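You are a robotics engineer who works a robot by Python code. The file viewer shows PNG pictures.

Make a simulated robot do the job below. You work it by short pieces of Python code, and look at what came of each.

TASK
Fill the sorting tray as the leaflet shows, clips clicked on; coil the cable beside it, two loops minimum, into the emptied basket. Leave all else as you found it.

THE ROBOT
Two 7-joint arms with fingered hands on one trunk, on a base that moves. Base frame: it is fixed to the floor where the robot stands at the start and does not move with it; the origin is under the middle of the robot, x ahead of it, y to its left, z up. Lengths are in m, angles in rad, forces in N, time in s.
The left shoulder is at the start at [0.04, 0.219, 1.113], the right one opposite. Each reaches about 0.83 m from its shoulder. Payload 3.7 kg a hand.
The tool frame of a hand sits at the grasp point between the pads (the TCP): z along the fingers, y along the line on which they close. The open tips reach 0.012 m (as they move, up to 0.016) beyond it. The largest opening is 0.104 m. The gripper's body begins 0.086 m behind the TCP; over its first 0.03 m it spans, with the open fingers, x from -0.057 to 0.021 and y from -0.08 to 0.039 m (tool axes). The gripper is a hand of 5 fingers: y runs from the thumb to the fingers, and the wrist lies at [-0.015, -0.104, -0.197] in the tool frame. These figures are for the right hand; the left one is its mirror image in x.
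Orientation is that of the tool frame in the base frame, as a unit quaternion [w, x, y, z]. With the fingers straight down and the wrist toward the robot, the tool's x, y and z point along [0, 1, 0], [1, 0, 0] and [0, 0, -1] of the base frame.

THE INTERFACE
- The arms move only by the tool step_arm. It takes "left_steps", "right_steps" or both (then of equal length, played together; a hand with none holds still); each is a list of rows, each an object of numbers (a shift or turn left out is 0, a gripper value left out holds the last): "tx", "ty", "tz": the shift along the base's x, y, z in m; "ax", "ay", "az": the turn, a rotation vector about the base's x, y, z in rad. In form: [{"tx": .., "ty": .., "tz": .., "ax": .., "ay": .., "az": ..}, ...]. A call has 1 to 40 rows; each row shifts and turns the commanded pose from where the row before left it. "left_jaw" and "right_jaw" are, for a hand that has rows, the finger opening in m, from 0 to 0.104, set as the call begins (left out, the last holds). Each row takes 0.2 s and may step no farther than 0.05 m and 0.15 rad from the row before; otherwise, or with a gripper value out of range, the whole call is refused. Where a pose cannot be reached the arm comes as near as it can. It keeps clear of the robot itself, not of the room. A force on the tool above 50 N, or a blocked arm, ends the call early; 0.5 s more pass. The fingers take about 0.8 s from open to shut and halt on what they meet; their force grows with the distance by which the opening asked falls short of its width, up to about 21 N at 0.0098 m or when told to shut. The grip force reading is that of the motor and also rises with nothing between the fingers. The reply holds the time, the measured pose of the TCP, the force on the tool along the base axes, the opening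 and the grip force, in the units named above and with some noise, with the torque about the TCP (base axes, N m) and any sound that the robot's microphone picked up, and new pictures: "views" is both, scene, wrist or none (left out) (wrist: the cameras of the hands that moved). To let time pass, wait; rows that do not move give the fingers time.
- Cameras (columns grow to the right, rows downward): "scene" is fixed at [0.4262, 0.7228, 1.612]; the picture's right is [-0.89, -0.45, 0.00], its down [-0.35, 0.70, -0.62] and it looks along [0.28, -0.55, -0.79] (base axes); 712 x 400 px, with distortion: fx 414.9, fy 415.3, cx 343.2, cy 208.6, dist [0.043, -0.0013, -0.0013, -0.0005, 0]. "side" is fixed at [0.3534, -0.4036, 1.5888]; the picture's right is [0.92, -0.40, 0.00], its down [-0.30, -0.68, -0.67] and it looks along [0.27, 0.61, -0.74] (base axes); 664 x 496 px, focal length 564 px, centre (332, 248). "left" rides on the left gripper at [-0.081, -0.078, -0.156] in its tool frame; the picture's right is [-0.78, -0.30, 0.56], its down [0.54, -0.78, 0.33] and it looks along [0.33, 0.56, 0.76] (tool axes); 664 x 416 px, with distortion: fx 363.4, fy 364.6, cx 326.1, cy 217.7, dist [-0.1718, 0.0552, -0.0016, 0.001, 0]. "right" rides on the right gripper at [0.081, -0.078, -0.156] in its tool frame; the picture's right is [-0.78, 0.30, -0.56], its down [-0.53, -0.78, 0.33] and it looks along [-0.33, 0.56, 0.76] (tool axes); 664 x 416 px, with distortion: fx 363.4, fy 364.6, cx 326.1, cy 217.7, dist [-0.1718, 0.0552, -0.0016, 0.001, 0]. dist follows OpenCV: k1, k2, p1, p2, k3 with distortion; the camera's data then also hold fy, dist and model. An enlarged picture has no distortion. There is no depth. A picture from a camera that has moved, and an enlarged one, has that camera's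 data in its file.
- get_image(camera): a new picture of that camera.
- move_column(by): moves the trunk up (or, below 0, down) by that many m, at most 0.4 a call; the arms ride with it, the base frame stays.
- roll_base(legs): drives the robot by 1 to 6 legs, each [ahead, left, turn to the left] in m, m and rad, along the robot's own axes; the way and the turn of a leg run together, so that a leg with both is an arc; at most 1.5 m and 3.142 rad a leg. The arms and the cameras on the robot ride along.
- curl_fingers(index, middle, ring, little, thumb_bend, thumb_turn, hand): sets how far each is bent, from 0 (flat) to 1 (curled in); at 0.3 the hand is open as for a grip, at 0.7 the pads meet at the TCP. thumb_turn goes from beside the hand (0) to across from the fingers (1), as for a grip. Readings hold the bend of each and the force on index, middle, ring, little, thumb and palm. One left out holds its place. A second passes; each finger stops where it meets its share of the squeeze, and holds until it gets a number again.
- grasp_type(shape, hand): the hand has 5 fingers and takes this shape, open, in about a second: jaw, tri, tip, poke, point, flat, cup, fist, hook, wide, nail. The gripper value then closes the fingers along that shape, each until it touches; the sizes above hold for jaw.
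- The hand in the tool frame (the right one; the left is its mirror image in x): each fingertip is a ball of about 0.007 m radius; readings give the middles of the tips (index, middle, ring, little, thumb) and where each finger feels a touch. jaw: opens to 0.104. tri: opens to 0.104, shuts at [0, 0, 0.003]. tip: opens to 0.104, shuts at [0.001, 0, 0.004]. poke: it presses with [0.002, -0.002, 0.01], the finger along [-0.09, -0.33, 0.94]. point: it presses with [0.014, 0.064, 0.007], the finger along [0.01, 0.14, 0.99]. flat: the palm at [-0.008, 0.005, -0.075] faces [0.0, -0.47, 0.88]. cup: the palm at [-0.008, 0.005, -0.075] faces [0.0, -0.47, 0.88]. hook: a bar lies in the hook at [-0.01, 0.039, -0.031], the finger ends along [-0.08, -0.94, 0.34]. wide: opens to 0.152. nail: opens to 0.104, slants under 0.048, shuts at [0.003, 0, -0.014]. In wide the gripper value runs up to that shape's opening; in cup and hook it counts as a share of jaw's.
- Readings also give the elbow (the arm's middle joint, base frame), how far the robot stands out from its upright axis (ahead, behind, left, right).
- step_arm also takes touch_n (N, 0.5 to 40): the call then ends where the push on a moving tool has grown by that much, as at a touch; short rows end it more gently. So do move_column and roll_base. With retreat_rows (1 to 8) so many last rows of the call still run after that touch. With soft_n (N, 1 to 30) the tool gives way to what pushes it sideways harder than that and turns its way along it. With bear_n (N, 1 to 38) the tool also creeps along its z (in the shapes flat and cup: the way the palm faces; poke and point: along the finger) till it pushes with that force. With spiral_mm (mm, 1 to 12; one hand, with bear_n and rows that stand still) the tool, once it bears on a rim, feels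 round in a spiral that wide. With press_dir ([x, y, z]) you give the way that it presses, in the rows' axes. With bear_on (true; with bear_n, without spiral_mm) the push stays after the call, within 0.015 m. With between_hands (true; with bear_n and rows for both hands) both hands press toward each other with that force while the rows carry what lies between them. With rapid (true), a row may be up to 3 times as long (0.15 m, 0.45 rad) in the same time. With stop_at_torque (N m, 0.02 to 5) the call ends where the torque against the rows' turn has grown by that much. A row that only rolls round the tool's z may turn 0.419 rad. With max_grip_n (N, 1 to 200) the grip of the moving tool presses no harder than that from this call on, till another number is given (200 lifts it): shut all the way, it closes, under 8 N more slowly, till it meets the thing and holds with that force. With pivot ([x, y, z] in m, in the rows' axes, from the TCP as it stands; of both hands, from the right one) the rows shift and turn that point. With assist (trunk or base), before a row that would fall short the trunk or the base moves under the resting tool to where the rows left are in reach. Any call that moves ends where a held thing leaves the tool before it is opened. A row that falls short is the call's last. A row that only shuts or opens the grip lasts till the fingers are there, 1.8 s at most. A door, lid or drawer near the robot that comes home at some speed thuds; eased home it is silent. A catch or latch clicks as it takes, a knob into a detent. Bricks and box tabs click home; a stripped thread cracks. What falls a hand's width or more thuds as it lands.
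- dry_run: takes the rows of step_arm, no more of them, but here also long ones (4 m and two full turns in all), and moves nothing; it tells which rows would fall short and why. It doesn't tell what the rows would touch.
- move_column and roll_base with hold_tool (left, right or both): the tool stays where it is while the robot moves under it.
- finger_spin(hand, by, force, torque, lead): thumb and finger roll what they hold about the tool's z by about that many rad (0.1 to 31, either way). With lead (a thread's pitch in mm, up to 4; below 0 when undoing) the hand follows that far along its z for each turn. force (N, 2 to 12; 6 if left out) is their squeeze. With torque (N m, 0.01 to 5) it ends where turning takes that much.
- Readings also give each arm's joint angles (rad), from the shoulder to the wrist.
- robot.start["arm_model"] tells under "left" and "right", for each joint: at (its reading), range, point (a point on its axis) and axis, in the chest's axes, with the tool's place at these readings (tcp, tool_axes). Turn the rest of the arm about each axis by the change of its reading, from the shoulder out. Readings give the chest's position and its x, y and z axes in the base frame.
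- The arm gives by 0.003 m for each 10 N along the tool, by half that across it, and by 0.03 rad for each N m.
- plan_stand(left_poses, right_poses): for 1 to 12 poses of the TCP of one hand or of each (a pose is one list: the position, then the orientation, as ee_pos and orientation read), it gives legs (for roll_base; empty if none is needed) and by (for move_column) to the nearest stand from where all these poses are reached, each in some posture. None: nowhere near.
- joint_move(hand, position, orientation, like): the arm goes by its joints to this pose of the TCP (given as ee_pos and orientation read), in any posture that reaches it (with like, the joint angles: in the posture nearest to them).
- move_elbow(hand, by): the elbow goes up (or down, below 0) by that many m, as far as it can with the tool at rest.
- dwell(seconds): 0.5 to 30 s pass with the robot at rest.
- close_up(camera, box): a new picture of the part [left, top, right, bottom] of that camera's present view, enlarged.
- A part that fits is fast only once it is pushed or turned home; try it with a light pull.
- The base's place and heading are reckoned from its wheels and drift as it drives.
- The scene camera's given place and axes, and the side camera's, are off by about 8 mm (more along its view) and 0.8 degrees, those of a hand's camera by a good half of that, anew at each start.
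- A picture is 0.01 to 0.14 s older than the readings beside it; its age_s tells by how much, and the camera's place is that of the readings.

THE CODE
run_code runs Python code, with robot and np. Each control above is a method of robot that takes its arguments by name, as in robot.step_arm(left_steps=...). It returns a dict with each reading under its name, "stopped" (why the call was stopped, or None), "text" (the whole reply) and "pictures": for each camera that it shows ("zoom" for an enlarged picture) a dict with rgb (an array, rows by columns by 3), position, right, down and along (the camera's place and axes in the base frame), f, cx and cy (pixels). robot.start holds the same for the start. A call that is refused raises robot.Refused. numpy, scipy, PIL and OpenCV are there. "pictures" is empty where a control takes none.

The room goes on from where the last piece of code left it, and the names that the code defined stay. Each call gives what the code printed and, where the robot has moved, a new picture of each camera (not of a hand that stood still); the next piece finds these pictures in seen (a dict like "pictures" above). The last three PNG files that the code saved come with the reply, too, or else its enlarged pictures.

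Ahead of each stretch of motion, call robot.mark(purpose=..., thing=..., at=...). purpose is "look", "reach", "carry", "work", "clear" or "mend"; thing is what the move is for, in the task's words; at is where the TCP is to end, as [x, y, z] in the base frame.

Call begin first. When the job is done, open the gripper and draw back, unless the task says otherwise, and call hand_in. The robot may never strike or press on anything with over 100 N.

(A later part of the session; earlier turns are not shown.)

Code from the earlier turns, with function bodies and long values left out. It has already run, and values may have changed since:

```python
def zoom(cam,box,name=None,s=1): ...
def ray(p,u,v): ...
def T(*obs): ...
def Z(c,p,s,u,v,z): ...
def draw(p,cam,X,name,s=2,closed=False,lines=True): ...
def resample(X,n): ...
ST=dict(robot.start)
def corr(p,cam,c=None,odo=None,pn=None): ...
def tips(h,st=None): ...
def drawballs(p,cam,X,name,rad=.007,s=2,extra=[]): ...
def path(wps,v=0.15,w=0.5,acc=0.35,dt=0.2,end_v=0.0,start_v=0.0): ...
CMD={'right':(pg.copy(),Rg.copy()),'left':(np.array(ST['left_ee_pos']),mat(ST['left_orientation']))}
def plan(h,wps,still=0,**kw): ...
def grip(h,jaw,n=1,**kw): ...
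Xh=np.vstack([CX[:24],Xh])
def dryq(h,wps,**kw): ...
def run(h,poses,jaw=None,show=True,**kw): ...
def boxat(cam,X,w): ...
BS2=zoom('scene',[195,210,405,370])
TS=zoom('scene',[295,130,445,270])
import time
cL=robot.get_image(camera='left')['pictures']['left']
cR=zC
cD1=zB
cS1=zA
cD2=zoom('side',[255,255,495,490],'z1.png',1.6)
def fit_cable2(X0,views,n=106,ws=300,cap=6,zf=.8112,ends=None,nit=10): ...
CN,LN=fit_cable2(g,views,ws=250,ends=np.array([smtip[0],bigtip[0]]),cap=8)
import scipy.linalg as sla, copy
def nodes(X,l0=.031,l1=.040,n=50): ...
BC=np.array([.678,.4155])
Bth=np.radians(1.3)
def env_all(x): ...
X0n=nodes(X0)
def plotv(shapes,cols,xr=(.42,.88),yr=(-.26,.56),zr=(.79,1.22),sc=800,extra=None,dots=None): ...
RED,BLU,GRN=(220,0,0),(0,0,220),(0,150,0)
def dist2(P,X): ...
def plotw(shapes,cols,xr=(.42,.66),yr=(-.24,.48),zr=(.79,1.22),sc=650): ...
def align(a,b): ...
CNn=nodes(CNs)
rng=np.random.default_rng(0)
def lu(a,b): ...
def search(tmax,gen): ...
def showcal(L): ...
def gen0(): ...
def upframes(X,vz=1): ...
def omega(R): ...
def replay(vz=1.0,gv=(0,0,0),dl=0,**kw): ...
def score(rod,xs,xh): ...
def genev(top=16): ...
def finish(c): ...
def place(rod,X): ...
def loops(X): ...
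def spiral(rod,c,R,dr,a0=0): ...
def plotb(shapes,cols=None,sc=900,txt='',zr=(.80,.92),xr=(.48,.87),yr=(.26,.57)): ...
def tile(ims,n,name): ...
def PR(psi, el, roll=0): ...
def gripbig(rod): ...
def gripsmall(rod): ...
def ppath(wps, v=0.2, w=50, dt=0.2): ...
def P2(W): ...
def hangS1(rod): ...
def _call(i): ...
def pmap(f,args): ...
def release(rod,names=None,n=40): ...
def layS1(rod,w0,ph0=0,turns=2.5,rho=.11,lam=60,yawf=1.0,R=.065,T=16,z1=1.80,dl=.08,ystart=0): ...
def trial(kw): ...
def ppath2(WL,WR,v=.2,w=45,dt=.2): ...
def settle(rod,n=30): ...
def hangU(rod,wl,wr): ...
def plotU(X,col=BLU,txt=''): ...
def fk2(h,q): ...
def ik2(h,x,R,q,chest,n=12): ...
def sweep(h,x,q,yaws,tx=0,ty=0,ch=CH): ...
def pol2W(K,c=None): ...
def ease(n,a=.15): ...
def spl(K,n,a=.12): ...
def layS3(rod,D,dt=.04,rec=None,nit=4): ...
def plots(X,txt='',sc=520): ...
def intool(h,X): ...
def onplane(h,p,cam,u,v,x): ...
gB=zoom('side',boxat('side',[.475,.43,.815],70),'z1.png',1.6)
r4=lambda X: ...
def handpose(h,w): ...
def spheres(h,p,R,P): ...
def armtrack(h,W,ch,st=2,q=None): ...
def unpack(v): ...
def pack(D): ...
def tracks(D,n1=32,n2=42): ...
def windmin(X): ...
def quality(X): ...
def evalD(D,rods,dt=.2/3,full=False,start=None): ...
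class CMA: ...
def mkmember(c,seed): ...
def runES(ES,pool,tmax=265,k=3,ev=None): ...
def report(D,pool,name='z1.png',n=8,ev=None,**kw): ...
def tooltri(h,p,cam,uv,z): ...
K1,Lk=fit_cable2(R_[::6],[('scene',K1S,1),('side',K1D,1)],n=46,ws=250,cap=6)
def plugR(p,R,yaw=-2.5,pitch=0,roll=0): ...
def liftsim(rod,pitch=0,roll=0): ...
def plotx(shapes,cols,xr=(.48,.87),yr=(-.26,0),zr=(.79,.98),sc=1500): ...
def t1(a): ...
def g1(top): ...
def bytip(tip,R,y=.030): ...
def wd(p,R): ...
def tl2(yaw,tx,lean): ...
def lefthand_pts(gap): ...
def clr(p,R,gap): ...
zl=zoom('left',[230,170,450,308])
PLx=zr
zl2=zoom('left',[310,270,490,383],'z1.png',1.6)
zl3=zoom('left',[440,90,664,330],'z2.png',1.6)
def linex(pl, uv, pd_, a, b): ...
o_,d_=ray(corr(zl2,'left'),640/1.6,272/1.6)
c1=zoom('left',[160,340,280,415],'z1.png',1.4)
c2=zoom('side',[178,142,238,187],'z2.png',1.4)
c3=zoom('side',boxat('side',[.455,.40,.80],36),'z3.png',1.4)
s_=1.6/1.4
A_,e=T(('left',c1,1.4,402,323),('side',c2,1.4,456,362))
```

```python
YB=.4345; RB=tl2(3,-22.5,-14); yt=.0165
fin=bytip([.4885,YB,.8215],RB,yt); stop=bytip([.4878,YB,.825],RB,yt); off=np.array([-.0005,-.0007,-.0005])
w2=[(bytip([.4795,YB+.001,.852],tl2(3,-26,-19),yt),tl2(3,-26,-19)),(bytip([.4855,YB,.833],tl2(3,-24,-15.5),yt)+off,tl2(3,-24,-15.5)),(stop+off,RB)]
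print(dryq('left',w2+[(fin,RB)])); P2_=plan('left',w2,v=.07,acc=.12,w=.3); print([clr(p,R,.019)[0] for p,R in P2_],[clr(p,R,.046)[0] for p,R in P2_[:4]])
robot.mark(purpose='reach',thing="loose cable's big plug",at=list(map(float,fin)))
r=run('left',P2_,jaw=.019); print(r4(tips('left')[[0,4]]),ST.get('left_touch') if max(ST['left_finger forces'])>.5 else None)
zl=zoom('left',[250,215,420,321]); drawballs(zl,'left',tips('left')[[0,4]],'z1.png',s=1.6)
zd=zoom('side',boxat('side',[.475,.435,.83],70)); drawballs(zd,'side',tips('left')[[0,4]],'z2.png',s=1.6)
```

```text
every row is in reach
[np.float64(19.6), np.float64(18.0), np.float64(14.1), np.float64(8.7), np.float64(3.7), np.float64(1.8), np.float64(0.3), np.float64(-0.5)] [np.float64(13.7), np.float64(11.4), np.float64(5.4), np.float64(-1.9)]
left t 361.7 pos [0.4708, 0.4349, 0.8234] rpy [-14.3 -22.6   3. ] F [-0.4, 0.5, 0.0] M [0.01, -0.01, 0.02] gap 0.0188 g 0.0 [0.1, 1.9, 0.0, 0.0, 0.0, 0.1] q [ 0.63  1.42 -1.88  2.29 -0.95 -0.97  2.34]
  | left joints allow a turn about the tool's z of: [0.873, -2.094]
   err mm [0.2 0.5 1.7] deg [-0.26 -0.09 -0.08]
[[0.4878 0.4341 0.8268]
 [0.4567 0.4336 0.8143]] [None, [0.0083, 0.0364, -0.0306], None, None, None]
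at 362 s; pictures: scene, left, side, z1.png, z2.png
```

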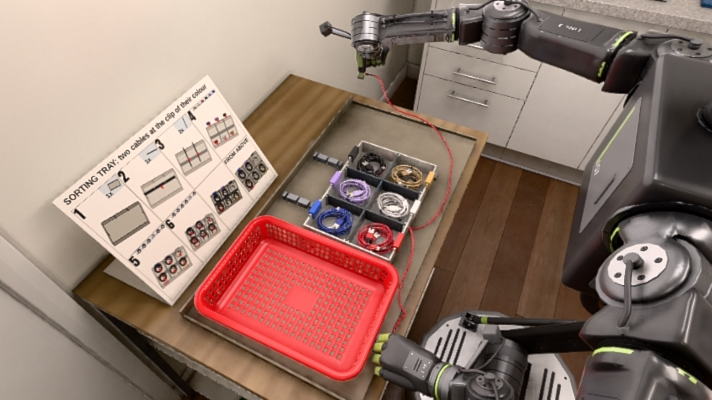

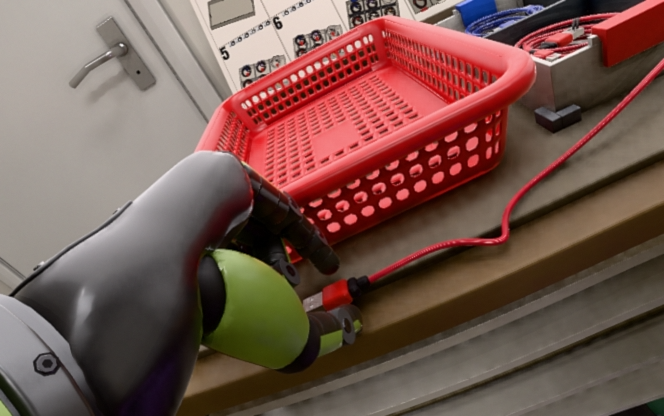

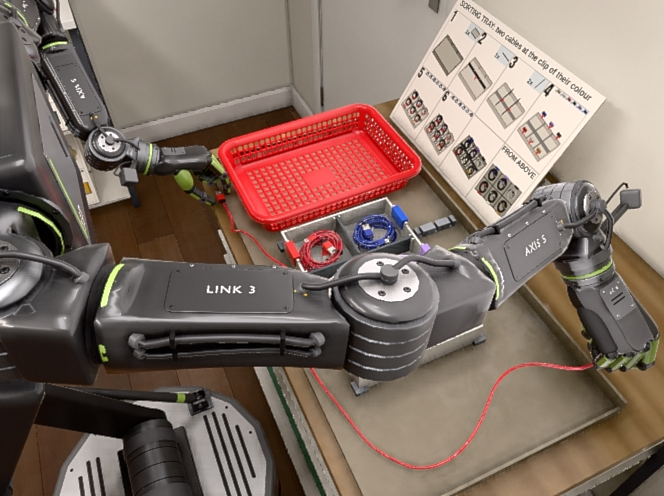

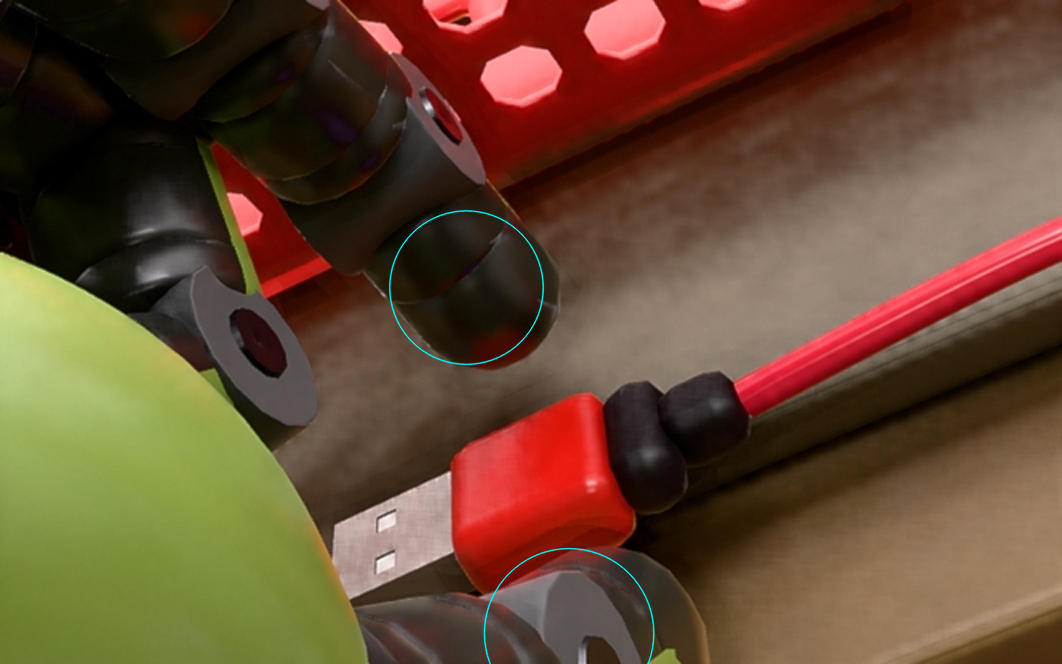

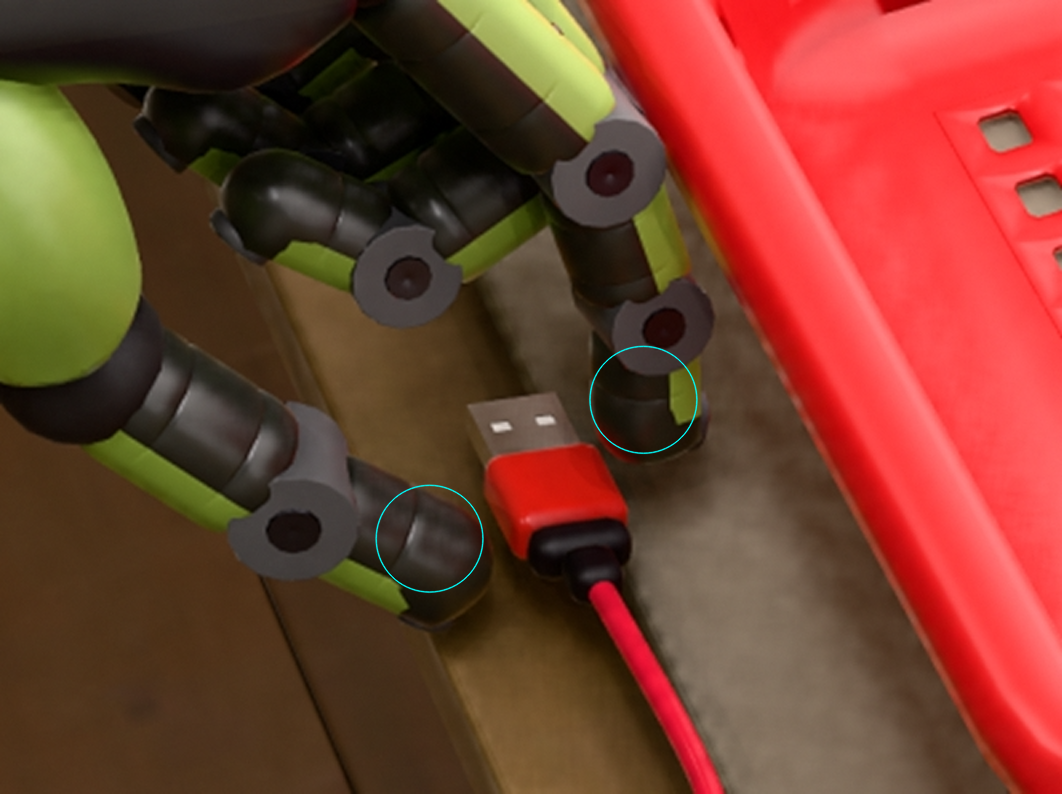

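```python
for n,a,b in (('index',(483,292),(650,408)),('thumb',(622,632),(438,570)),('far top rear',(597,398),(622,505)),('far top front',(458,455),(592,446)),('near top rear',(593,488),(525,522)),('relief end',(744,398),(598,587))): X,e=T(('left',zl,1.6,*a),('side',zd,1.6,*b)); print(n,r4(X),r4(e[0]))
print('rim',[r4(Z('side',zd,1.6,*uv,.864)) for uv in ((578,0),(780,380),(990,760))],ST['left_fingertips'],ST['left_bend'])
```

```text
index [0.4882 0.4333 0.8255] 0.0003
thumb [0.4564 0.4296 0.8123] 0.0001
far top rear [0.481  0.4278 0.8151] 0.0006
far top front [0.4811 0.4417 0.8145] 0.0001
near top rear [0.4685 0.4287 0.8168] 0.0001
relief end [0.4739 0.4145 0.815 ] 0.0004
rim [array([0.4954, 0.4704, 0.864 ]), array([0.4977, 0.3893, 0.864 ]), array([0.5007, 0.3146, 0.864 ])] [[-0.0008, 0.0169, 0.0037], [0.0078, -0.004, -0.0469], [0.0253, -0.007, -0.0556], [0.0362, -0.008, -0.061], [0.0002, -0.0166, 0.003]] [0.62, 0.93, 0.95, 0.96, 0.64, 1.0]
at 362 s; pictures: none, as the robot has not moved
```

```python
p,R=CMD['left']; RC=tl2(2,-20.5,-14); p2=p+[-.0003,.003,-.0036]
r=run('left',[(p,R),((p+p2)/2,tl2(2.5,-21.5,-14)),(p2,RC)]); print(r4(tips('left')[[0,4]]),ST.get('left_touch') if max(ST['left_finger forces'])>.5 else None)
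if not r['stopped'] and max(ST['left_finger forces'])<4:
    r=grip('left',0.0,n=2,max_grip_n=8); print(r4(tips('left')[[0,4]]),ST['left_fingertips'],ST.get('left_touch'))
zl=zoom('left',[250,215,420,321],'z1.png',1.6); zd=zoom('side',boxat('side',[.475,.435,.83],70),'z2.png',1.6)
```

```text
left t 362.6 pos [0.4719, 0.4367, 0.8197] rpy [-14.  -20.8   1.8] F [0.3, -0.2, 0.5] M [0.0, -0.01, -0.01] gap 0.0188 g 0.2 [0.1, 0.0, 0.0, 0.0, 0.0, 0.0] q [ 0.64  1.43 -1.87  2.29 -0.92 -0.92  2.33]
  | left joints allow a turn about the tool's z of: [0.873, -2.094]
   err mm [ 1.6 -0.7  1.6] deg [-0.03 -0.29 -0.17]
[[0.4889 0.4356 0.8225]
 [0.4575 0.4357 0.811 ]] None
left t 363.9 pos [0.4702, 0.4357, 0.8209] rpy [-14.  -20.8   1.8] F [-0.4, 1.1, 2.4] M [0.02, -0.02, -0.01] gap 0.0095 g 5.4 [4.5, 0.0, 0.1, 0.0, 4.7, 0.0] q [ 0.64  1.44 -1.87  2.29 -0.92 -0.92  2.33]
  | left joints allow a turn about the tool's z of: [0.873, -2.094]
   err mm [-0.1 -1.7  2.8] deg [-0.03 -0.29 -0.17]
[[0.4833 0.4345 0.8214]
 [0.4615 0.4348 0.8138]] [[-0.0006, 0.0124, 0.0044], [0.0078, -0.0042, -0.0529], [0.0246, -0.0063, -0.0593], [0.0358, -0.0073, -0.0661], [0.0003, -0.0107, 0.0036]] [[0.0007, 0.0089, 0.0064], None, None, None, [-0.0003, -0.0041, 0.0054]]
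at 364 s; pictures: scene, left, side, z1.png, z2.png
```

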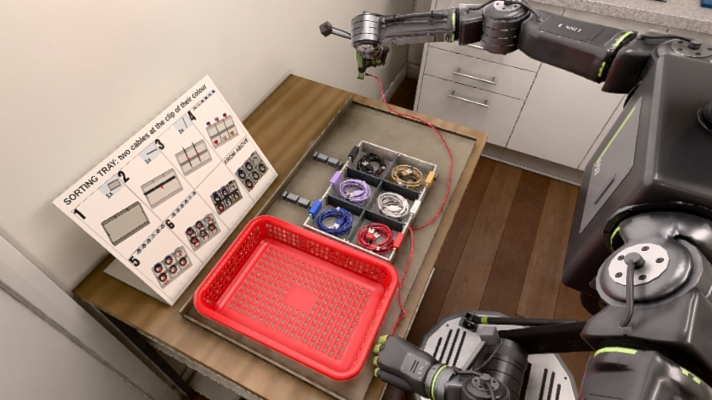

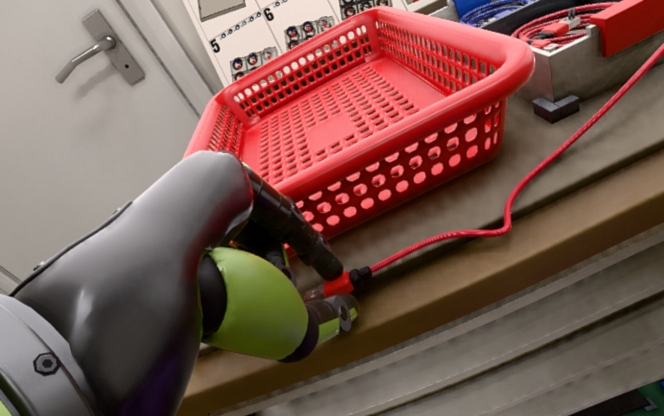

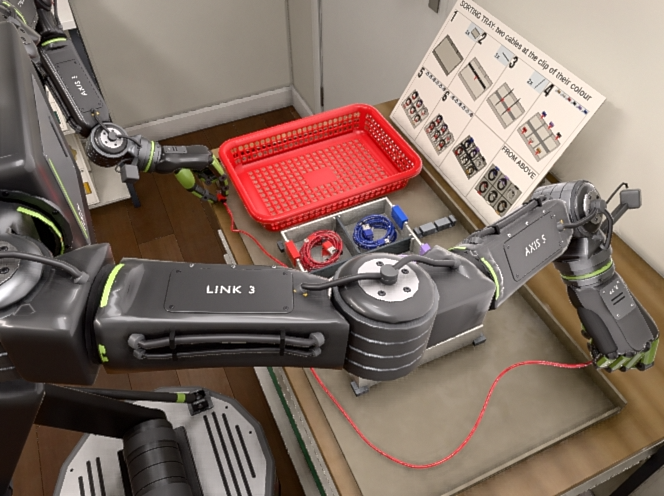

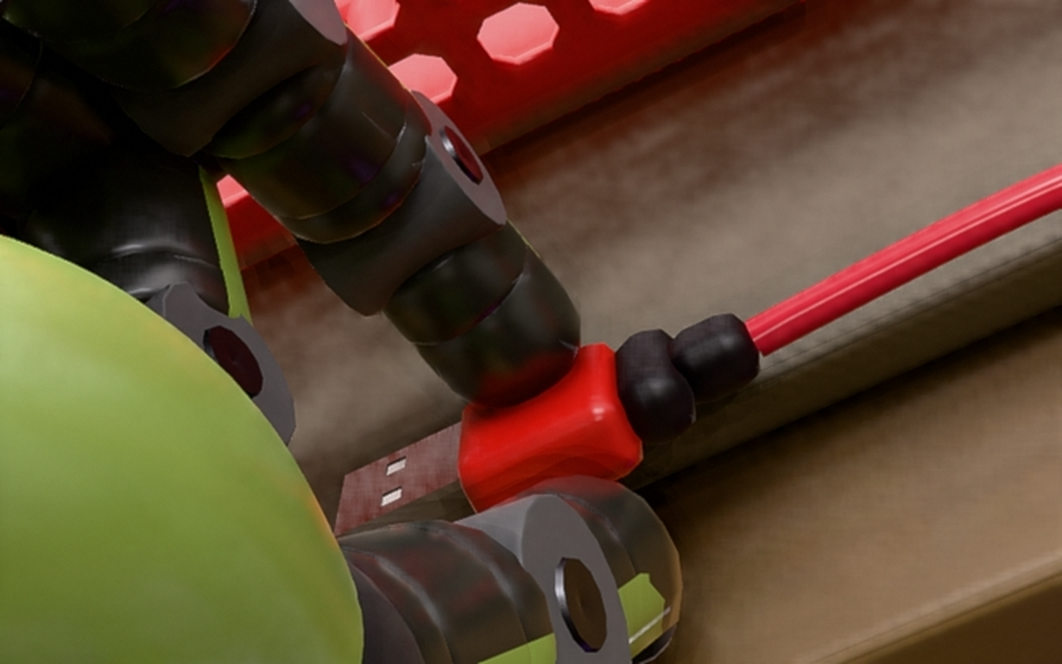

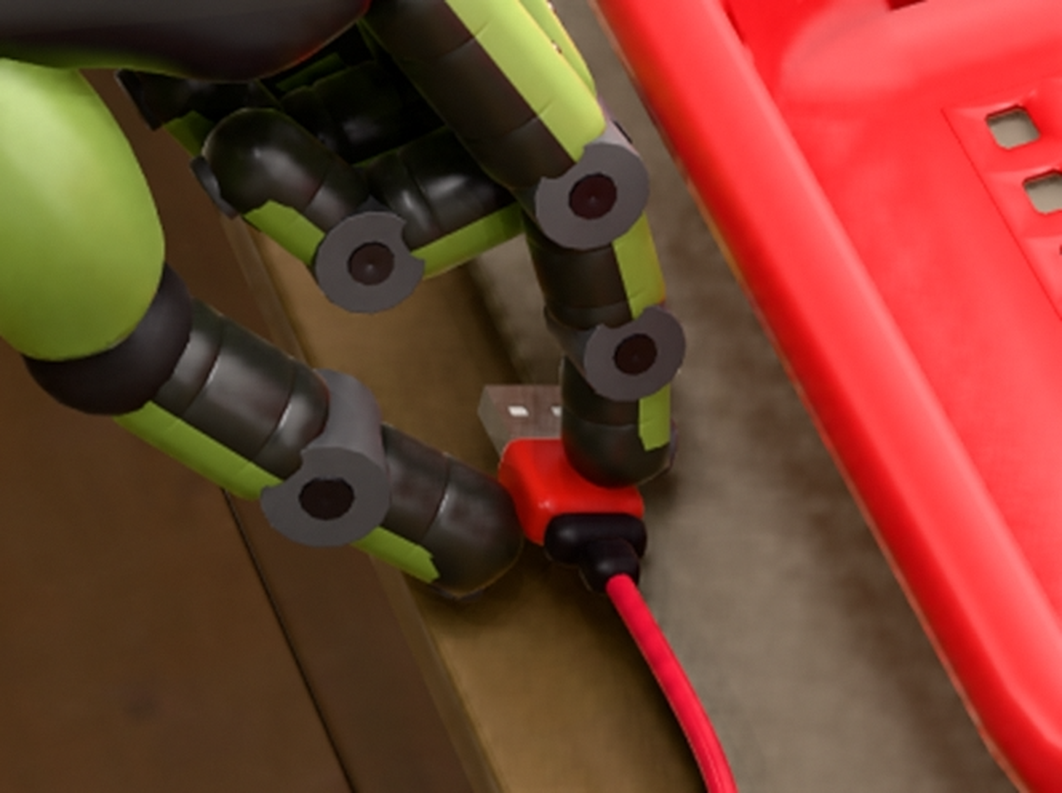

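```python
p,R=CMD['left']; RD=tl2(4,-14.5,-14); c0=p+R@[0,0,.0035]; c1=c0+[-.0005,.0005,-.0019]; p2=c1-RD@[0,0,.0035]
robot.mark(purpose='mend',thing="loose cable's big plug",at=list(map(float,p2)))
r=run('left',[(p,R),(p,R)]+path([(p,R),(p2,RD)],v=.02,w=.2)[1:],jaw=.020); print(r4(tips('left')[[0,4]]),ST.get('left_touch') if max(ST['left_finger forces'])>.5 else None)
zl=zoom('left',[250,215,420,321],'z1.png',1.6); zd=zoom('side',boxat('side',[.475,.435,.83],70),'z2.png',1.6)
```

```text
left t 366.0 pos [0.4687, 0.4358, 0.818] rpy [-14.2 -14.5   3.6] F [1.0, 0.2, 1.5] M [0.01, -0.08, -0.01] gap 0.0181 g 0.0 [2.1, 0.0, 0.1, 0.0, 0.1, 0.0] q [ 0.69  1.45 -1.84  2.33 -0.69 -0.86  2.22]
  | left joints allow a turn about the tool's z of: [0.698, -1.92]
   err mm [-1.4 -2.1  1.7] deg [-0.22  0.03 -0.43]
[[0.4865 0.4362 0.8185]
 [0.4517 0.4343 0.8104]] [[0.0011, 0.0146, 0.0081], None, None, None, None]
at 367 s; pictures: scene, left, side, z1.png, z2.png
```

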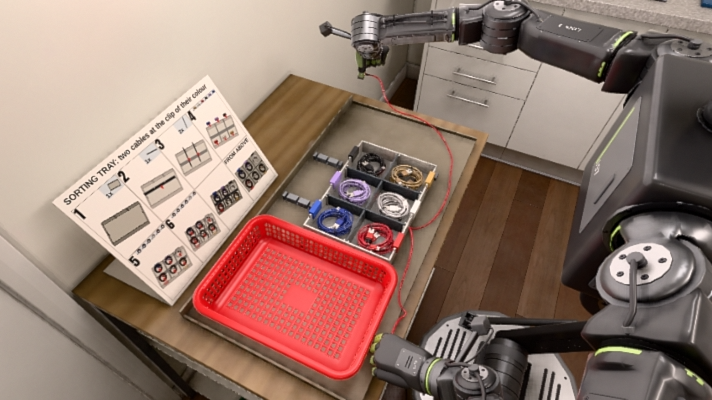

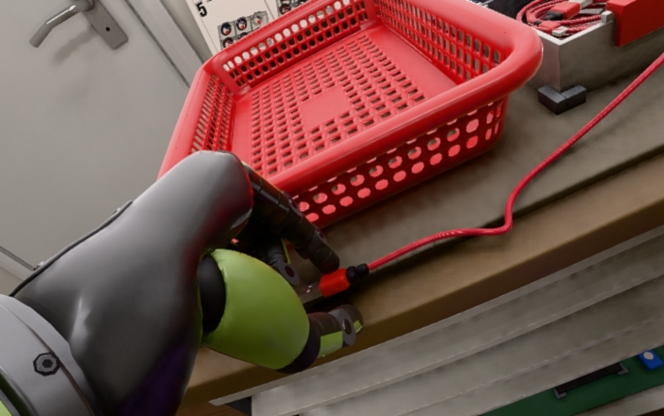

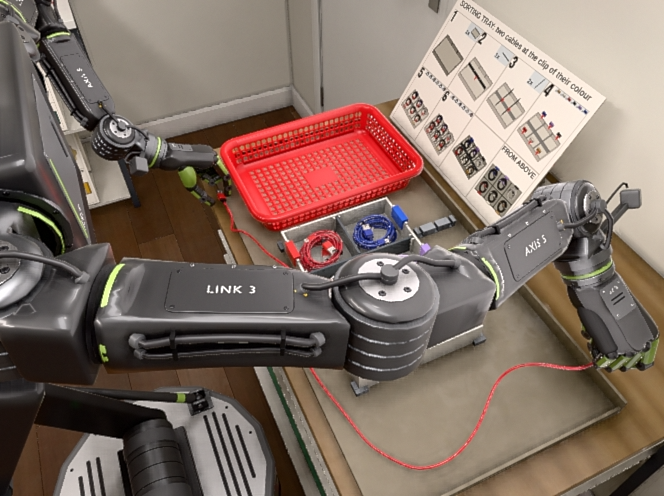

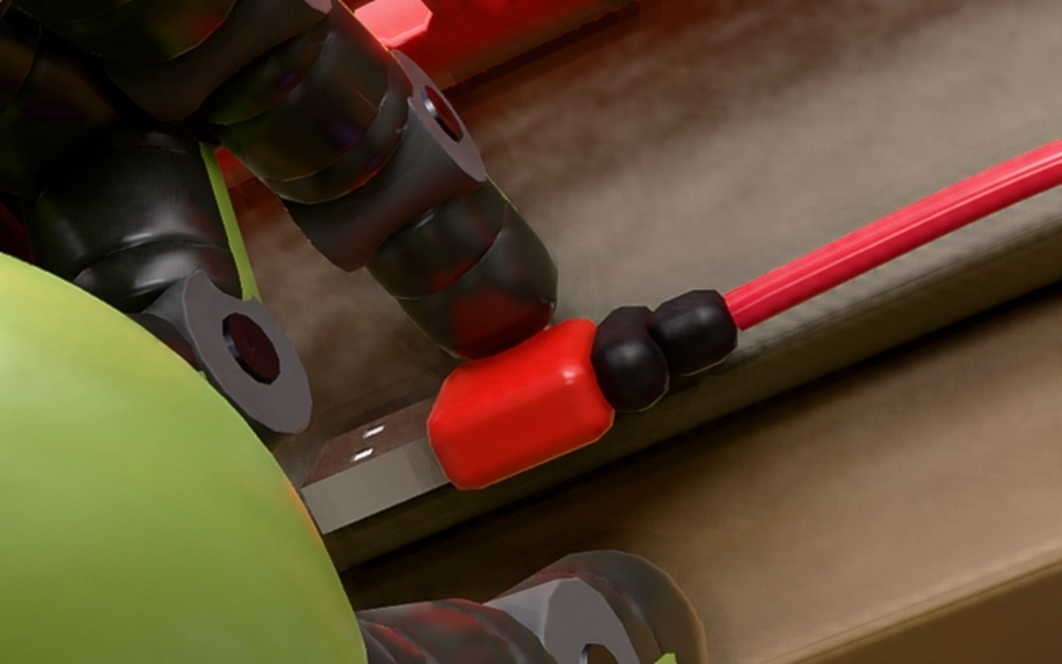

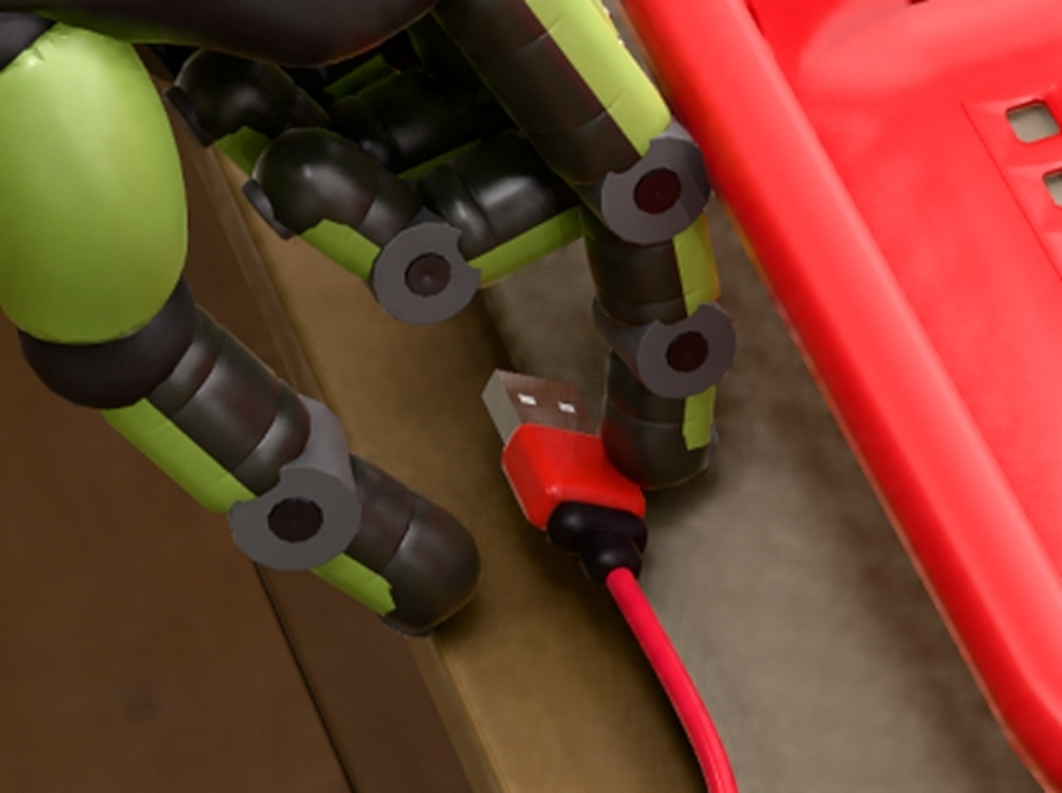

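```python
def env_all(x):
    G=np.zeros((2,len(x))); Nn=np.zeros((2,len(x),3)); Nn[0,:,2]=1
    c,s_=np.cos(Bth),np.sin(Bth); q=(x[:,:2]-BC)@np.array([[c,-s_],[s_,c]]); h=np.clip(x[:,2]-.8125,0,.055)*.3
    a=np.abs(q)-[.1515-.02,.1015-.02]; ap=np.maximum(a,0); dn=np.linalg.norm(ap,axis=1); sd=dn+np.minimum(a.max(1),0)-.02-h
    nr=np.where((dn>1e-9)[:,None],ap/(dn[:,None]+1e-12),(a==a.max(1)[:,None])*1.)*np.sign(q)@np.array([[c,s_],[-s_,c]]); ins=sd<.004
    G[0]=x[:,2]-np.where(ins,.8125,np.where(x[:,0]>.47,.8095,.808)); G[1]=np.where(ins&(x[:,2]<.864),-sd,1); Nn[1,:,:2]=-nr*.958; Nn[1,:,2]=.287
    return G,Nn
R2=[]
def g2(top):
    if top is None:
        L_=lu(.17,.32); My=lu(.005,.04); return dict(Lg=L_,ky=My/L_**3,gj=lu(.3,2),ty=My/L_**3*lu(.5,4),mu=lu(.7,1.5),hard=lu(.02,.4),pitch=rng.uniform(-8,4),roll=rng.uniform(-10,10),f0=lu(.3,1),pw=(.1,.3))
    k=dict(R2[rng.integers(top)][1])
    for a,lo,hi in (('Lg',.15,.35),('ky',.2,10),('gj',.1,2.5),('ty',.2,100),('mu',.6,1.6),('hard',.01,.6),('f0',.1,1)): k[a]=float(np.clip(k[a]*np.exp(rng.normal()*.07*np.log(hi/lo)),lo,hi))
    k['pitch']=float(np.clip(k['pitch']+rng.normal()*2,-10,12)); k['roll']=float(np.clip(k['roll']+rng.normal()*3,-15,15)); return k
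t0=time.time()
for g in range(12):
    A=[g2(None if g<3 else 20) for i in range(100)]; R2+=[(o[0],a,o[1]) for a,o in zip(A,pmap(t1,A))]; R2.sort(key=lambda c:c[0])
    if time.time()-t0>170: break
for c in R2[:6]+R2[10:200:30]: print(round(c[0],2),{a:round(b,3) for a,b in c[1].items() if a!='pw'},'My',round(c[1]['Lg']**3*c[1]['ky'],3))
tile([plotx([K1,c[2],CNn],[RED,BLU,(190,)*3],sc=1300) for c in R2[:3]],3,'z1.png')
views=[('scene',TS,1),('scene',BS2,1),('scene',cS1,1),('side',cD1,1),('side',cD2,1),('left',cL,.5),('left',zl3,.7),('left',PLx,.3),('right',cR,.5)]
CNb,LN=fit_cable2(CN[:-4],views,n=102,ws=200,ends=np.array([CN[0],[.4741,.4143,.8155]]),cap=8,zf=.8112); print(LN,np.round(CNb[57::3],3))
draw(zl3,'left',CNb,'z2.png',s=1.6)
```

```text
2.74 {'Lg': 0.172, 'ky': 0.549, 'gj': 0.826, 'ty': 6.128, 'mu': 1.544, 'hard': 0.274, 'pitch': -10.0, 'roll': 7.522, 'f0': 0.396} My 0.003
2.84 {'Lg': 0.174, 'ky': 0.28, 'gj': 0.871, 'ty': 10.355, 'mu': 1.382, 'hard': 0.331, 'pitch': -10.0, 'roll': 7.499, 'f0': 0.474} My 0.001
2.84 {'Lg': 0.165, 'ky': 0.398, 'gj': 1.136, 'ty': 2.182, 'mu': 1.437, 'hard': 0.385, 'pitch': -10.0, 'roll': 6.077, 'f0': 0.464} My 0.002
2.88 {'Lg': 0.172, 'ky': 0.329, 'gj': 1.053, 'ty': 2.455, 'mu': 1.362, 'hard': 0.344, 'pitch': -10.0, 'roll': 7.652, 'f0': 0.423} My 0.002
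2.93 {'Lg': 0.169, 'ky': 0.273, 'gj': 1.277, 'ty': 2.777, 'mu': 1.528, 'hard': 0.451, 'pitch': -10.0, 'roll': 6.523, 'f0': 0.831} My 0.001
2.93 {'Lg': 0.176, 'ky': 0.467, 'gj': 1.057, 'ty': 5.444, 'mu': 1.353, 'hard': 0.27, 'pitch': -9.888, 'roll': 8.769, 'f0': 0.472} My 0.003
3.01 {'Lg': 0.192, 'ky': 0.3, 'gj': 1.142, 'ty': 6.889, 'mu': 1.3, 'hard': 0.237, 'pitch': -10.0, 'roll': 7.575, 'f0': 0.502} My 0.002
3.31 {'Lg': 0.164, 'ky': 0.366, 'gj': 1.095, 'ty': 1.771, 'mu': 1.598, 'hard': 0.482, 'pitch': -8.813, 'roll': 9.364, 'f0': 0.476} My 0.002
3.48 {'Lg': 0.185, 'ky': 0.286, 'gj': 1.126, 'ty': 3.819, 'mu': 1.231, 'hard': 0.261, 'pitch': -6.53, 'roll': 6.211, 'f0': 0.361} My 0.002
3.64 {'Lg': 0.158, 'ky': 0.803, 'gj': 0.975, 'ty': 2.026, 'mu': 1.224, 'hard': 0.318, 'pitch': -10.0, 'roll': 10.974, 'f0': 0.482} My 0.003
3.76 {'Lg': 0.158, 'ky': 0.332, 'gj': 2.23, 'ty': 11.746, 'mu': 1.3, 'hard': 0.324, 'pitch': -10.0, 'roll': 15.0, 'f0': 0.376} My 0.001
3.9 {'Lg': 0.184, 'ky': 0.632, 'gj': 1.265, 'ty': 6.004, 'mu': 1.393, 'hard': 0.257, 'pitch': -10.0, 'roll': 6.526, 'f0': 0.566} My 0.004
4.02 {'Lg': 0.195, 'ky': 0.458, 'gj': 0.429, 'ty': 5.627, 'mu': 1.447, 'hard': 0.197, 'pitch': -7.17, 'roll': 13.022, 'f0': 0.386} My 0.003
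1.03232510528728 [[0.494 0.022 0.821]
 [0.495 0.052 0.815]
 [0.499 0.082 0.811]
 [0.511 0.11  0.811]
 [0.531 0.133 0.815]
 [0.539 0.149 0.837]
 [0.527 0.173 0.85 ]
 [0.513 0.2   0.849]
 [0.505 0.228 0.839]
 [0.503 0.256 0.828]
 [0.501 0.285 0.817]
 [0.495 0.314 0.813]
 [0.477 0.338 0.811]
 [0.475 0.364 0.815]
 [0.475 0.394 0.818]]
at 367 s; pictures: z1.png, z2.png
```

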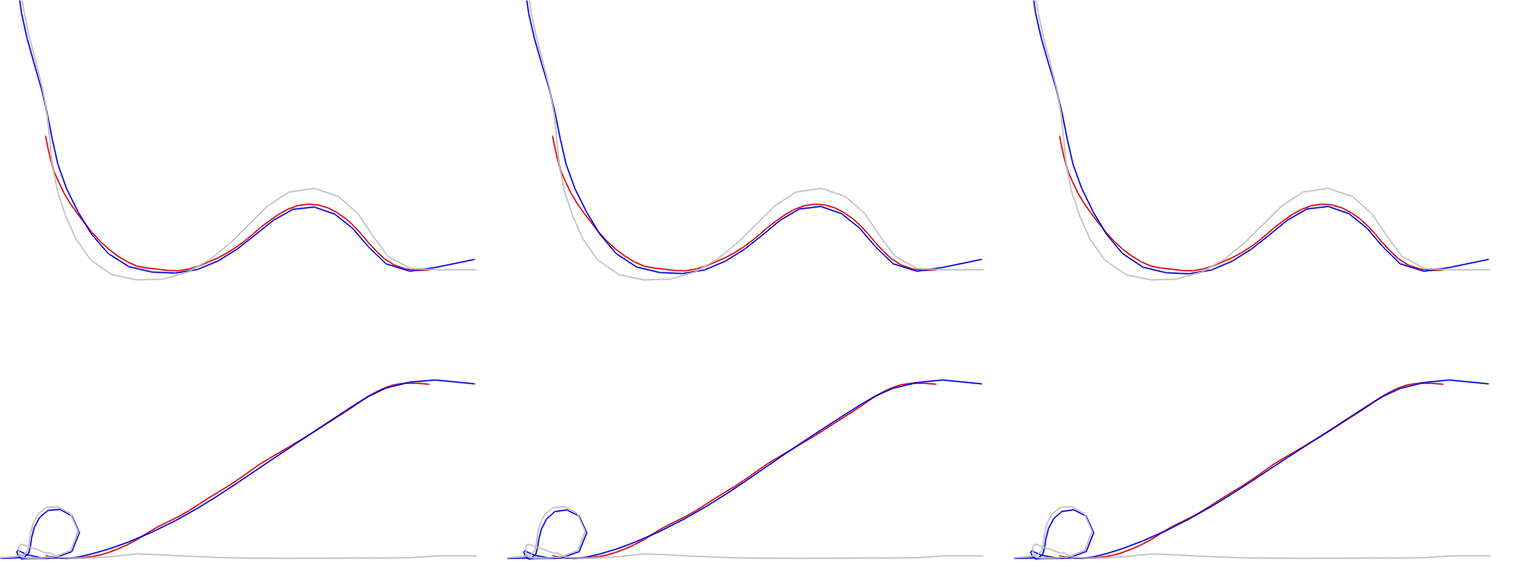

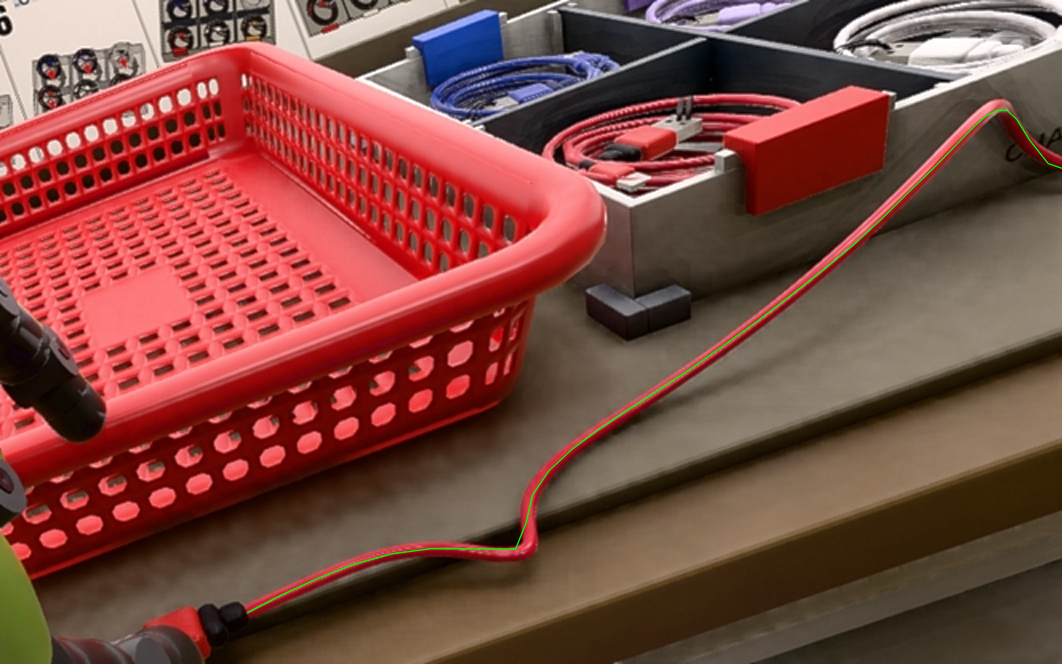

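```python
CNs=np.vstack([CNb,[.473,.4547,.8135]]); CNs[:4,2]=.8125; CNs[4:42,2]=.8113; CNn=nodes(CNs,l1=.0404); print(resample(CNs,3)[1],CNn[45:].round(3))
def full(k):
    k=dict(k); pi,ro,f0=k.pop('pitch'),k.pop('roll'),k.pop('f0'); rod,xs,xh=replay(**k); rod.K[0]/=f0; rod.f0=f0
    rod=finish((0,k,(rod,))); xf=rod.x.copy(); liftsim(rod,pi,ro); d=xf-CNn; d[:,2]*=.8
    a=(np.sqrt((dist2(CNn[:48],xf)**2).mean())+np.sqrt((d[:48]**2).sum(1).mean()))*500; b=np.sqrt((dist2(Xh[24:-2],xh)**2).mean())*1000; c=np.sqrt(((xs-X0n)**2).sum(1).mean())*1000; e=np.sqrt((dist2(K1[1:45],rod.x)**2).mean())*1000
    return (np.sqrt(a*a+(.2*b)**2+(.7*c)**2+(1.5*e)**2),a,b,c,e),xh,xf,rod.x
BN=dict(Lg=(.08,.2),ky=(4,100),gj=(.12,2.2),mu=(.6,3),hard=(.01,.5),ty=(3,300),p=(.15,2),f0=(.15,1))
J=[]
def gj_(top):
    if top is None:
        p=lu(.2,1.3); return dict(Lg=lu(.11,.16),ky=lu(8,80),gj=lu(.15,1.8),mu=lu(.9,2.5),hard=lu(.02,.4),ty=lu(5,200),gv=(rng.uniform(-60,150),rng.uniform(-40,25),rng.uniform(0,45)),dl=rng.uniform(-.005,.015),vz=rng.uniform(.8,1.15),pw=(.1*p,.3*p),pitch=rng.uniform(-10,-3),roll=rng.uniform(0,10),f0=lu(.3,1))
    k=copy.deepcopy(J[int(rng.integers(top))][1]); k['p']=k.pop('pw')[0]*10; f=rng.choice([.35,1.])
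    for a,(lo,hi) in BN.items(): k[a]=float(np.clip(k[a]*np.exp(rng.normal()*f*.1*np.log(hi/lo)),lo,hi))
    k['gv']=tuple(np.clip(np.array(k['gv'])+rng.normal(size=3)*f*[25,12,10],[-170,-70,-50],[200,45,60])); k['dl']=float(np.clip(k['dl']+rng.normal()*f*.003,-.008,.02)); k['vz']=float(np.clip(k['vz']+rng.normal()*.12*f,0,1.3))
    k['pitch']=float(np.clip(k['pitch']+rng.normal()*f*2,-12,3)); k['roll']=float(np.clip(k['roll']+rng.normal()*f*3,-12,12)); p=k.pop('p'); k['pw']=(.1*p,.3*p); return k
def safe(k):
    try: return full(k)
    except Exception as e: return ((999,)*5,None,None,None)
def jsearch(tmax,nrand=0,top=30):
    t0=time.time(); g=0
    while time.time()-t0<tmax-25:
        A=[gj_(None if g<nrand else top) for i in range(40)]; J.extend((o[0],a,o[1:]) for a,o in zip(A,pmap(safe,A))); J.sort(key=lambda c:c[0][0]); g+=1
    print(len(J))
    for sc,k,o in J[:12]: print(np.round(sc,1),{a:np.round(b,3 if a in('Lg','dl','pw') else 1).tolist() for a,b in k.items()})
jsearch(275,nrand=8)
```

```text
1.0710209680368388 [[0.498 0.306 0.813]
 [0.49  0.324 0.812]
 [0.476 0.339 0.811]
 [0.473 0.355 0.813]
 [0.476 0.375 0.817]
 [0.475 0.395 0.818]
 [0.474 0.414 0.816]
 [0.473 0.455 0.814]]
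480
[ 9.8  6.3 13.9  4.9  4. ] {'Lg': 0.116, 'ky': 8.2, 'gj': 0.6, 'mu': 1.7, 'hard': 0.2, 'ty': 100.0, 'gv': [58.3, -4.8, 32.8], 'dl': 0.007, 'vz': 0.9, 'pitch': -9.5, 'roll': 3.0, 'f0': 0.3, 'pw': [0.056, 0.169]}
[11.4  7.3 26.2  3.8  4.3] {'Lg': 0.112, 'ky': 7.8, 'gj': 0.8, 'mu': 1.4, 'hard': 0.1, 'ty': 42.9, 'gv': [85.4, 20.2, 9.5], 'dl': 0.015, 'vz': 1.0, 'pitch': -9.4, 'roll': 3.6, 'f0': 0.5, 'pw': [0.109, 0.328]}
[11.5  8.2 16.7  5.8  4. ] {'Lg': 0.114, 'ky': 15.4, 'gj': 0.5, 'mu': 2.0, 'hard': 0.2, 'ty': 34.2, 'gv': [68.5, -18.7, 50.0], 'dl': 0.004, 'vz': 0.7, 'pitch': -7.5, 'roll': 5.3, 'f0': 0.3, 'pw': [0.064, 0.191]}
[12.   7.6 28.8  4.   4.5] {'Lg': 0.11, 'ky': 7.9, 'gj': 0.9, 'mu': 1.4, 'hard': 0.1, 'ty': 34.8, 'gv': [85.9, 18.5, 5.9], 'dl': 0.014, 'vz': 1.0, 'pitch': -8.8, 'roll': 4.7, 'f0': 0.5, 'pw': [0.106, 0.319]}
[12.3  7.9 23.   3.8  5.2] {'Lg': 0.138, 'ky': 35.8, 'gj': 0.2, 'mu': 1.1, 'hard': 0.1, 'ty': 8.9, 'gv': [81.3, -0.4, 35.5], 'dl': 0.004, 'vz': 1.0, 'pitch': -6.8, 'roll': 7.2, 'f0': 0.3, 'pw': [0.047, 0.14]}
[12.3  8.9 17.7  4.3  4.8] {'Lg': 0.116, 'ky': 15.2, 'gj': 0.7, 'mu': 1.0, 'hard': 0.0, 'ty': 6.0, 'gv': [86.2, -3.4, 21.1], 'dl': 0.006, 'vz': 0.9, 'pw': [0.056, 0.169], 'pitch': -5.0, 'roll': 7.8, 'f0': 0.4}
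[12.4  7.2 26.4  4.1  5.4] {'Lg': 0.11, 'ky': 7.9, 'gj': 0.8, 'mu': 1.3, 'hard': 0.0, 'ty': 51.0, 'gv': [83.3, 19.0, 9.0], 'dl': 0.016, 'vz': 1.0, 'pitch': -7.3, 'roll': 3.2, 'f0': 0.5, 'pw': [0.117, 0.35]}
[12.6  7.2 31.3  3.3  5.2] {'Lg': 0.113, 'ky': 8.5, 'gj': 0.7, 'mu': 1.4, 'hard': 0.1, 'ty': 47.5, 'gv': [91.6, 28.4, 0.1], 'dl': 0.014, 'vz': 1.1, 'pitch': -8.1, 'roll': 6.3, 'f0': 0.4, 'pw': [0.112, 0.335]}
[12.6  7.3 23.   3.9  5.9] {'Lg': 0.133, 'ky': 32.4, 'gj': 0.2, 'mu': 1.2, 'hard': 0.1, 'ty': 8.8, 'gv': [86.8, 1.4, 33.7], 'dl': 0.003, 'vz': 1.0, 'pitch': -7.2, 'roll': 5.3, 'f0': 0.3, 'pw': [0.054, 0.161]}
[12.8  9.1 25.   3.9  4.6] {'Lg': 0.111, 'ky': 8.5, 'gj': 0.8, 'mu': 1.4, 'hard': 0.1, 'ty': 42.0, 'gv': [91.6, 17.2, 9.4], 'dl': 0.015, 'vz': 1.0, 'pw': [0.105, 0.316], 'pitch': -8.3, 'roll': 4.5, 'f0': 0.5}
[13.   9.6 25.8  3.1  4.4] {'Lg': 0.111, 'ky': 8.2, 'gj': 0.8, 'mu': 1.5, 'hard': 0.1, 'ty': 43.8, 'gv': [96.6, 29.9, 9.5], 'dl': 0.013, 'vz': 1.2, 'pitch': -8.3, 'roll': 5.1, 'f0': 0.4, 'pw': [0.101, 0.302]}
[13.4  6.9 15.7  5.3  7. ] {'Lg': 0.11, 'ky': 8.1, 'gj': 0.5, 'mu': 1.4, 'hard': 0.0, 'ty': 36.2, 'gv': [70.7, -18.2, 35.3], 'dl': 0.015, 'vz': 0.9, 'pw': [0.101, 0.302], 'pitch': -9.4, 'roll': 3.1, 'f0': 0.5}
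at 367 s; pictures: none, as the robot has not moved
```

```python
jsearch(275)
```

```text
920
[ 9.4  6.3 12.8  4.9  3.7] {'Lg': 0.113, 'ky': 8.3, 'gj': 0.6, 'mu': 1.7, 'hard': 0.1, 'ty': 138.8, 'gv': [53.5, -9.0, 34.8], 'dl': 0.009, 'vz': 0.9, 'pitch': -8.9, 'roll': 3.1, 'f0': 0.4, 'pw': [0.068, 0.205]}
[ 9.4  6.2 14.3  4.8  3.7] {'Lg': 0.119, 'ky': 7.0, 'gj': 0.5, 'mu': 1.7, 'hard': 0.2, 'ty': 112.8, 'gv': [67.5, -1.7, 32.8], 'dl': 0.007, 'vz': 0.9, 'pitch': -7.7, 'roll': 3.6, 'f0': 0.4, 'pw': [0.06, 0.181]}
[ 9.5  6.5 14.9  4.9  3.5] {'Lg': 0.121, 'ky': 7.0, 'gj': 0.5, 'mu': 1.8, 'hard': 0.2, 'ty': 92.6, 'gv': [76.3, -2.3, 29.5], 'dl': 0.006, 'vz': 0.8, 'pitch': -7.1, 'roll': 5.3, 'f0': 0.3, 'pw': [0.062, 0.186]}
[ 9.8  6.4 16.5  4.9  3.8] {'Lg': 0.116, 'ky': 7.3, 'gj': 0.6, 'mu': 1.7, 'hard': 0.2, 'ty': 106.4, 'gv': [59.0, 2.9, 27.5], 'dl': 0.008, 'vz': 0.9, 'pitch': -7.8, 'roll': 3.7, 'f0': 0.4, 'pw': [0.063, 0.189]}
[ 9.8  6.3 13.9  4.9  4. ] {'Lg': 0.116, 'ky': 8.2, 'gj': 0.6, 'mu': 1.7, 'hard': 0.2, 'ty': 100.0, 'gv': [58.3, -4.8, 32.8], 'dl': 0.007, 'vz': 0.9, 'pitch': -9.5, 'roll': 3.0, 'f0': 0.3, 'pw': [0.056, 0.169]}
[ 9.9  5.3 15.7  5.5  4.5] {'Lg': 0.116, 'ky': 6.5, 'gj': 0.5, 'mu': 1.6, 'hard': 0.1, 'ty': 118.8, 'gv': [61.0, -20.7, 37.5], 'dl': 0.007, 'vz': 0.7, 'pitch': -8.9, 'roll': 4.2, 'f0': 0.4, 'pw': [0.064, 0.192]}
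[10.2  7.8  8.7  5.5  3.3] {'Lg': 0.106, 'ky': 20.5, 'gj': 1.0, 'mu': 2.3, 'hard': 0.1, 'ty': 69.9, 'gv': [58.2, -1.2, 38.7], 'dl': 0.004, 'vz': 0.8, 'pitch': -5.1, 'roll': 8.0, 'f0': 0.3, 'pw': [0.066, 0.197]}
[10.2  6.9  9.1  5.6  4.1] {'Lg': 0.105, 'ky': 17.1, 'gj': 1.0, 'mu': 2.3, 'hard': 0.1, 'ty': 72.9, 'gv': [51.1, -9.5, 51.4], 'dl': 0.003, 'vz': 0.8, 'pitch': -3.3, 'roll': 7.8, 'f0': 0.4, 'pw': [0.073, 0.218]}
[10.3  6.8 10.6  5.4  4.3] {'Lg': 0.108, 'ky': 17.0, 'gj': 1.2, 'mu': 2.4, 'hard': 0.1, 'ty': 51.1, 'gv': [57.6, -5.2, 37.2], 'dl': 0.005, 'vz': 0.8, 'pitch': -4.8, 'roll': 5.8, 'f0': 0.3, 'pw': [0.067, 0.201]}
[10.4  7.1 14.9  3.   4.5] {'Lg': 0.121, 'ky': 6.4, 'gj': 0.6, 'mu': 2.0, 'hard': 0.1, 'ty': 181.7, 'gv': [75.0, 2.8, 29.3], 'dl': 0.004, 'vz': 1.0, 'pitch': -6.2, 'roll': 8.4, 'f0': 0.4, 'pw': [0.06, 0.181]}
[10.4  6.4 17.5  3.4  4.7] {'Lg': 0.117, 'ky': 6.7, 'gj': 0.5, 'mu': 1.8, 'hard': 0.2, 'ty': 162.7, 'gv': [58.8, 5.5, 29.1], 'dl': 0.006, 'vz': 1.0, 'pitch': -7.8, 'roll': 4.2, 'f0': 0.4, 'pw': [0.057, 0.17]}
[10.5  7.2 11.4  4.1  4.5] {'Lg': 0.112, 'ky': 10.3, 'gj': 0.5, 'mu': 1.5, 'hard': 0.3, 'ty': 89.3, 'gv': [57.1, 2.1, 32.8], 'dl': 0.011, 'vz': 1.0, 'pitch': -8.5, 'roll': 0.2, 'f0': 0.3, 'pw': [0.07, 0.209]}
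at 367 s; pictures: none, as the robot has not moved
```

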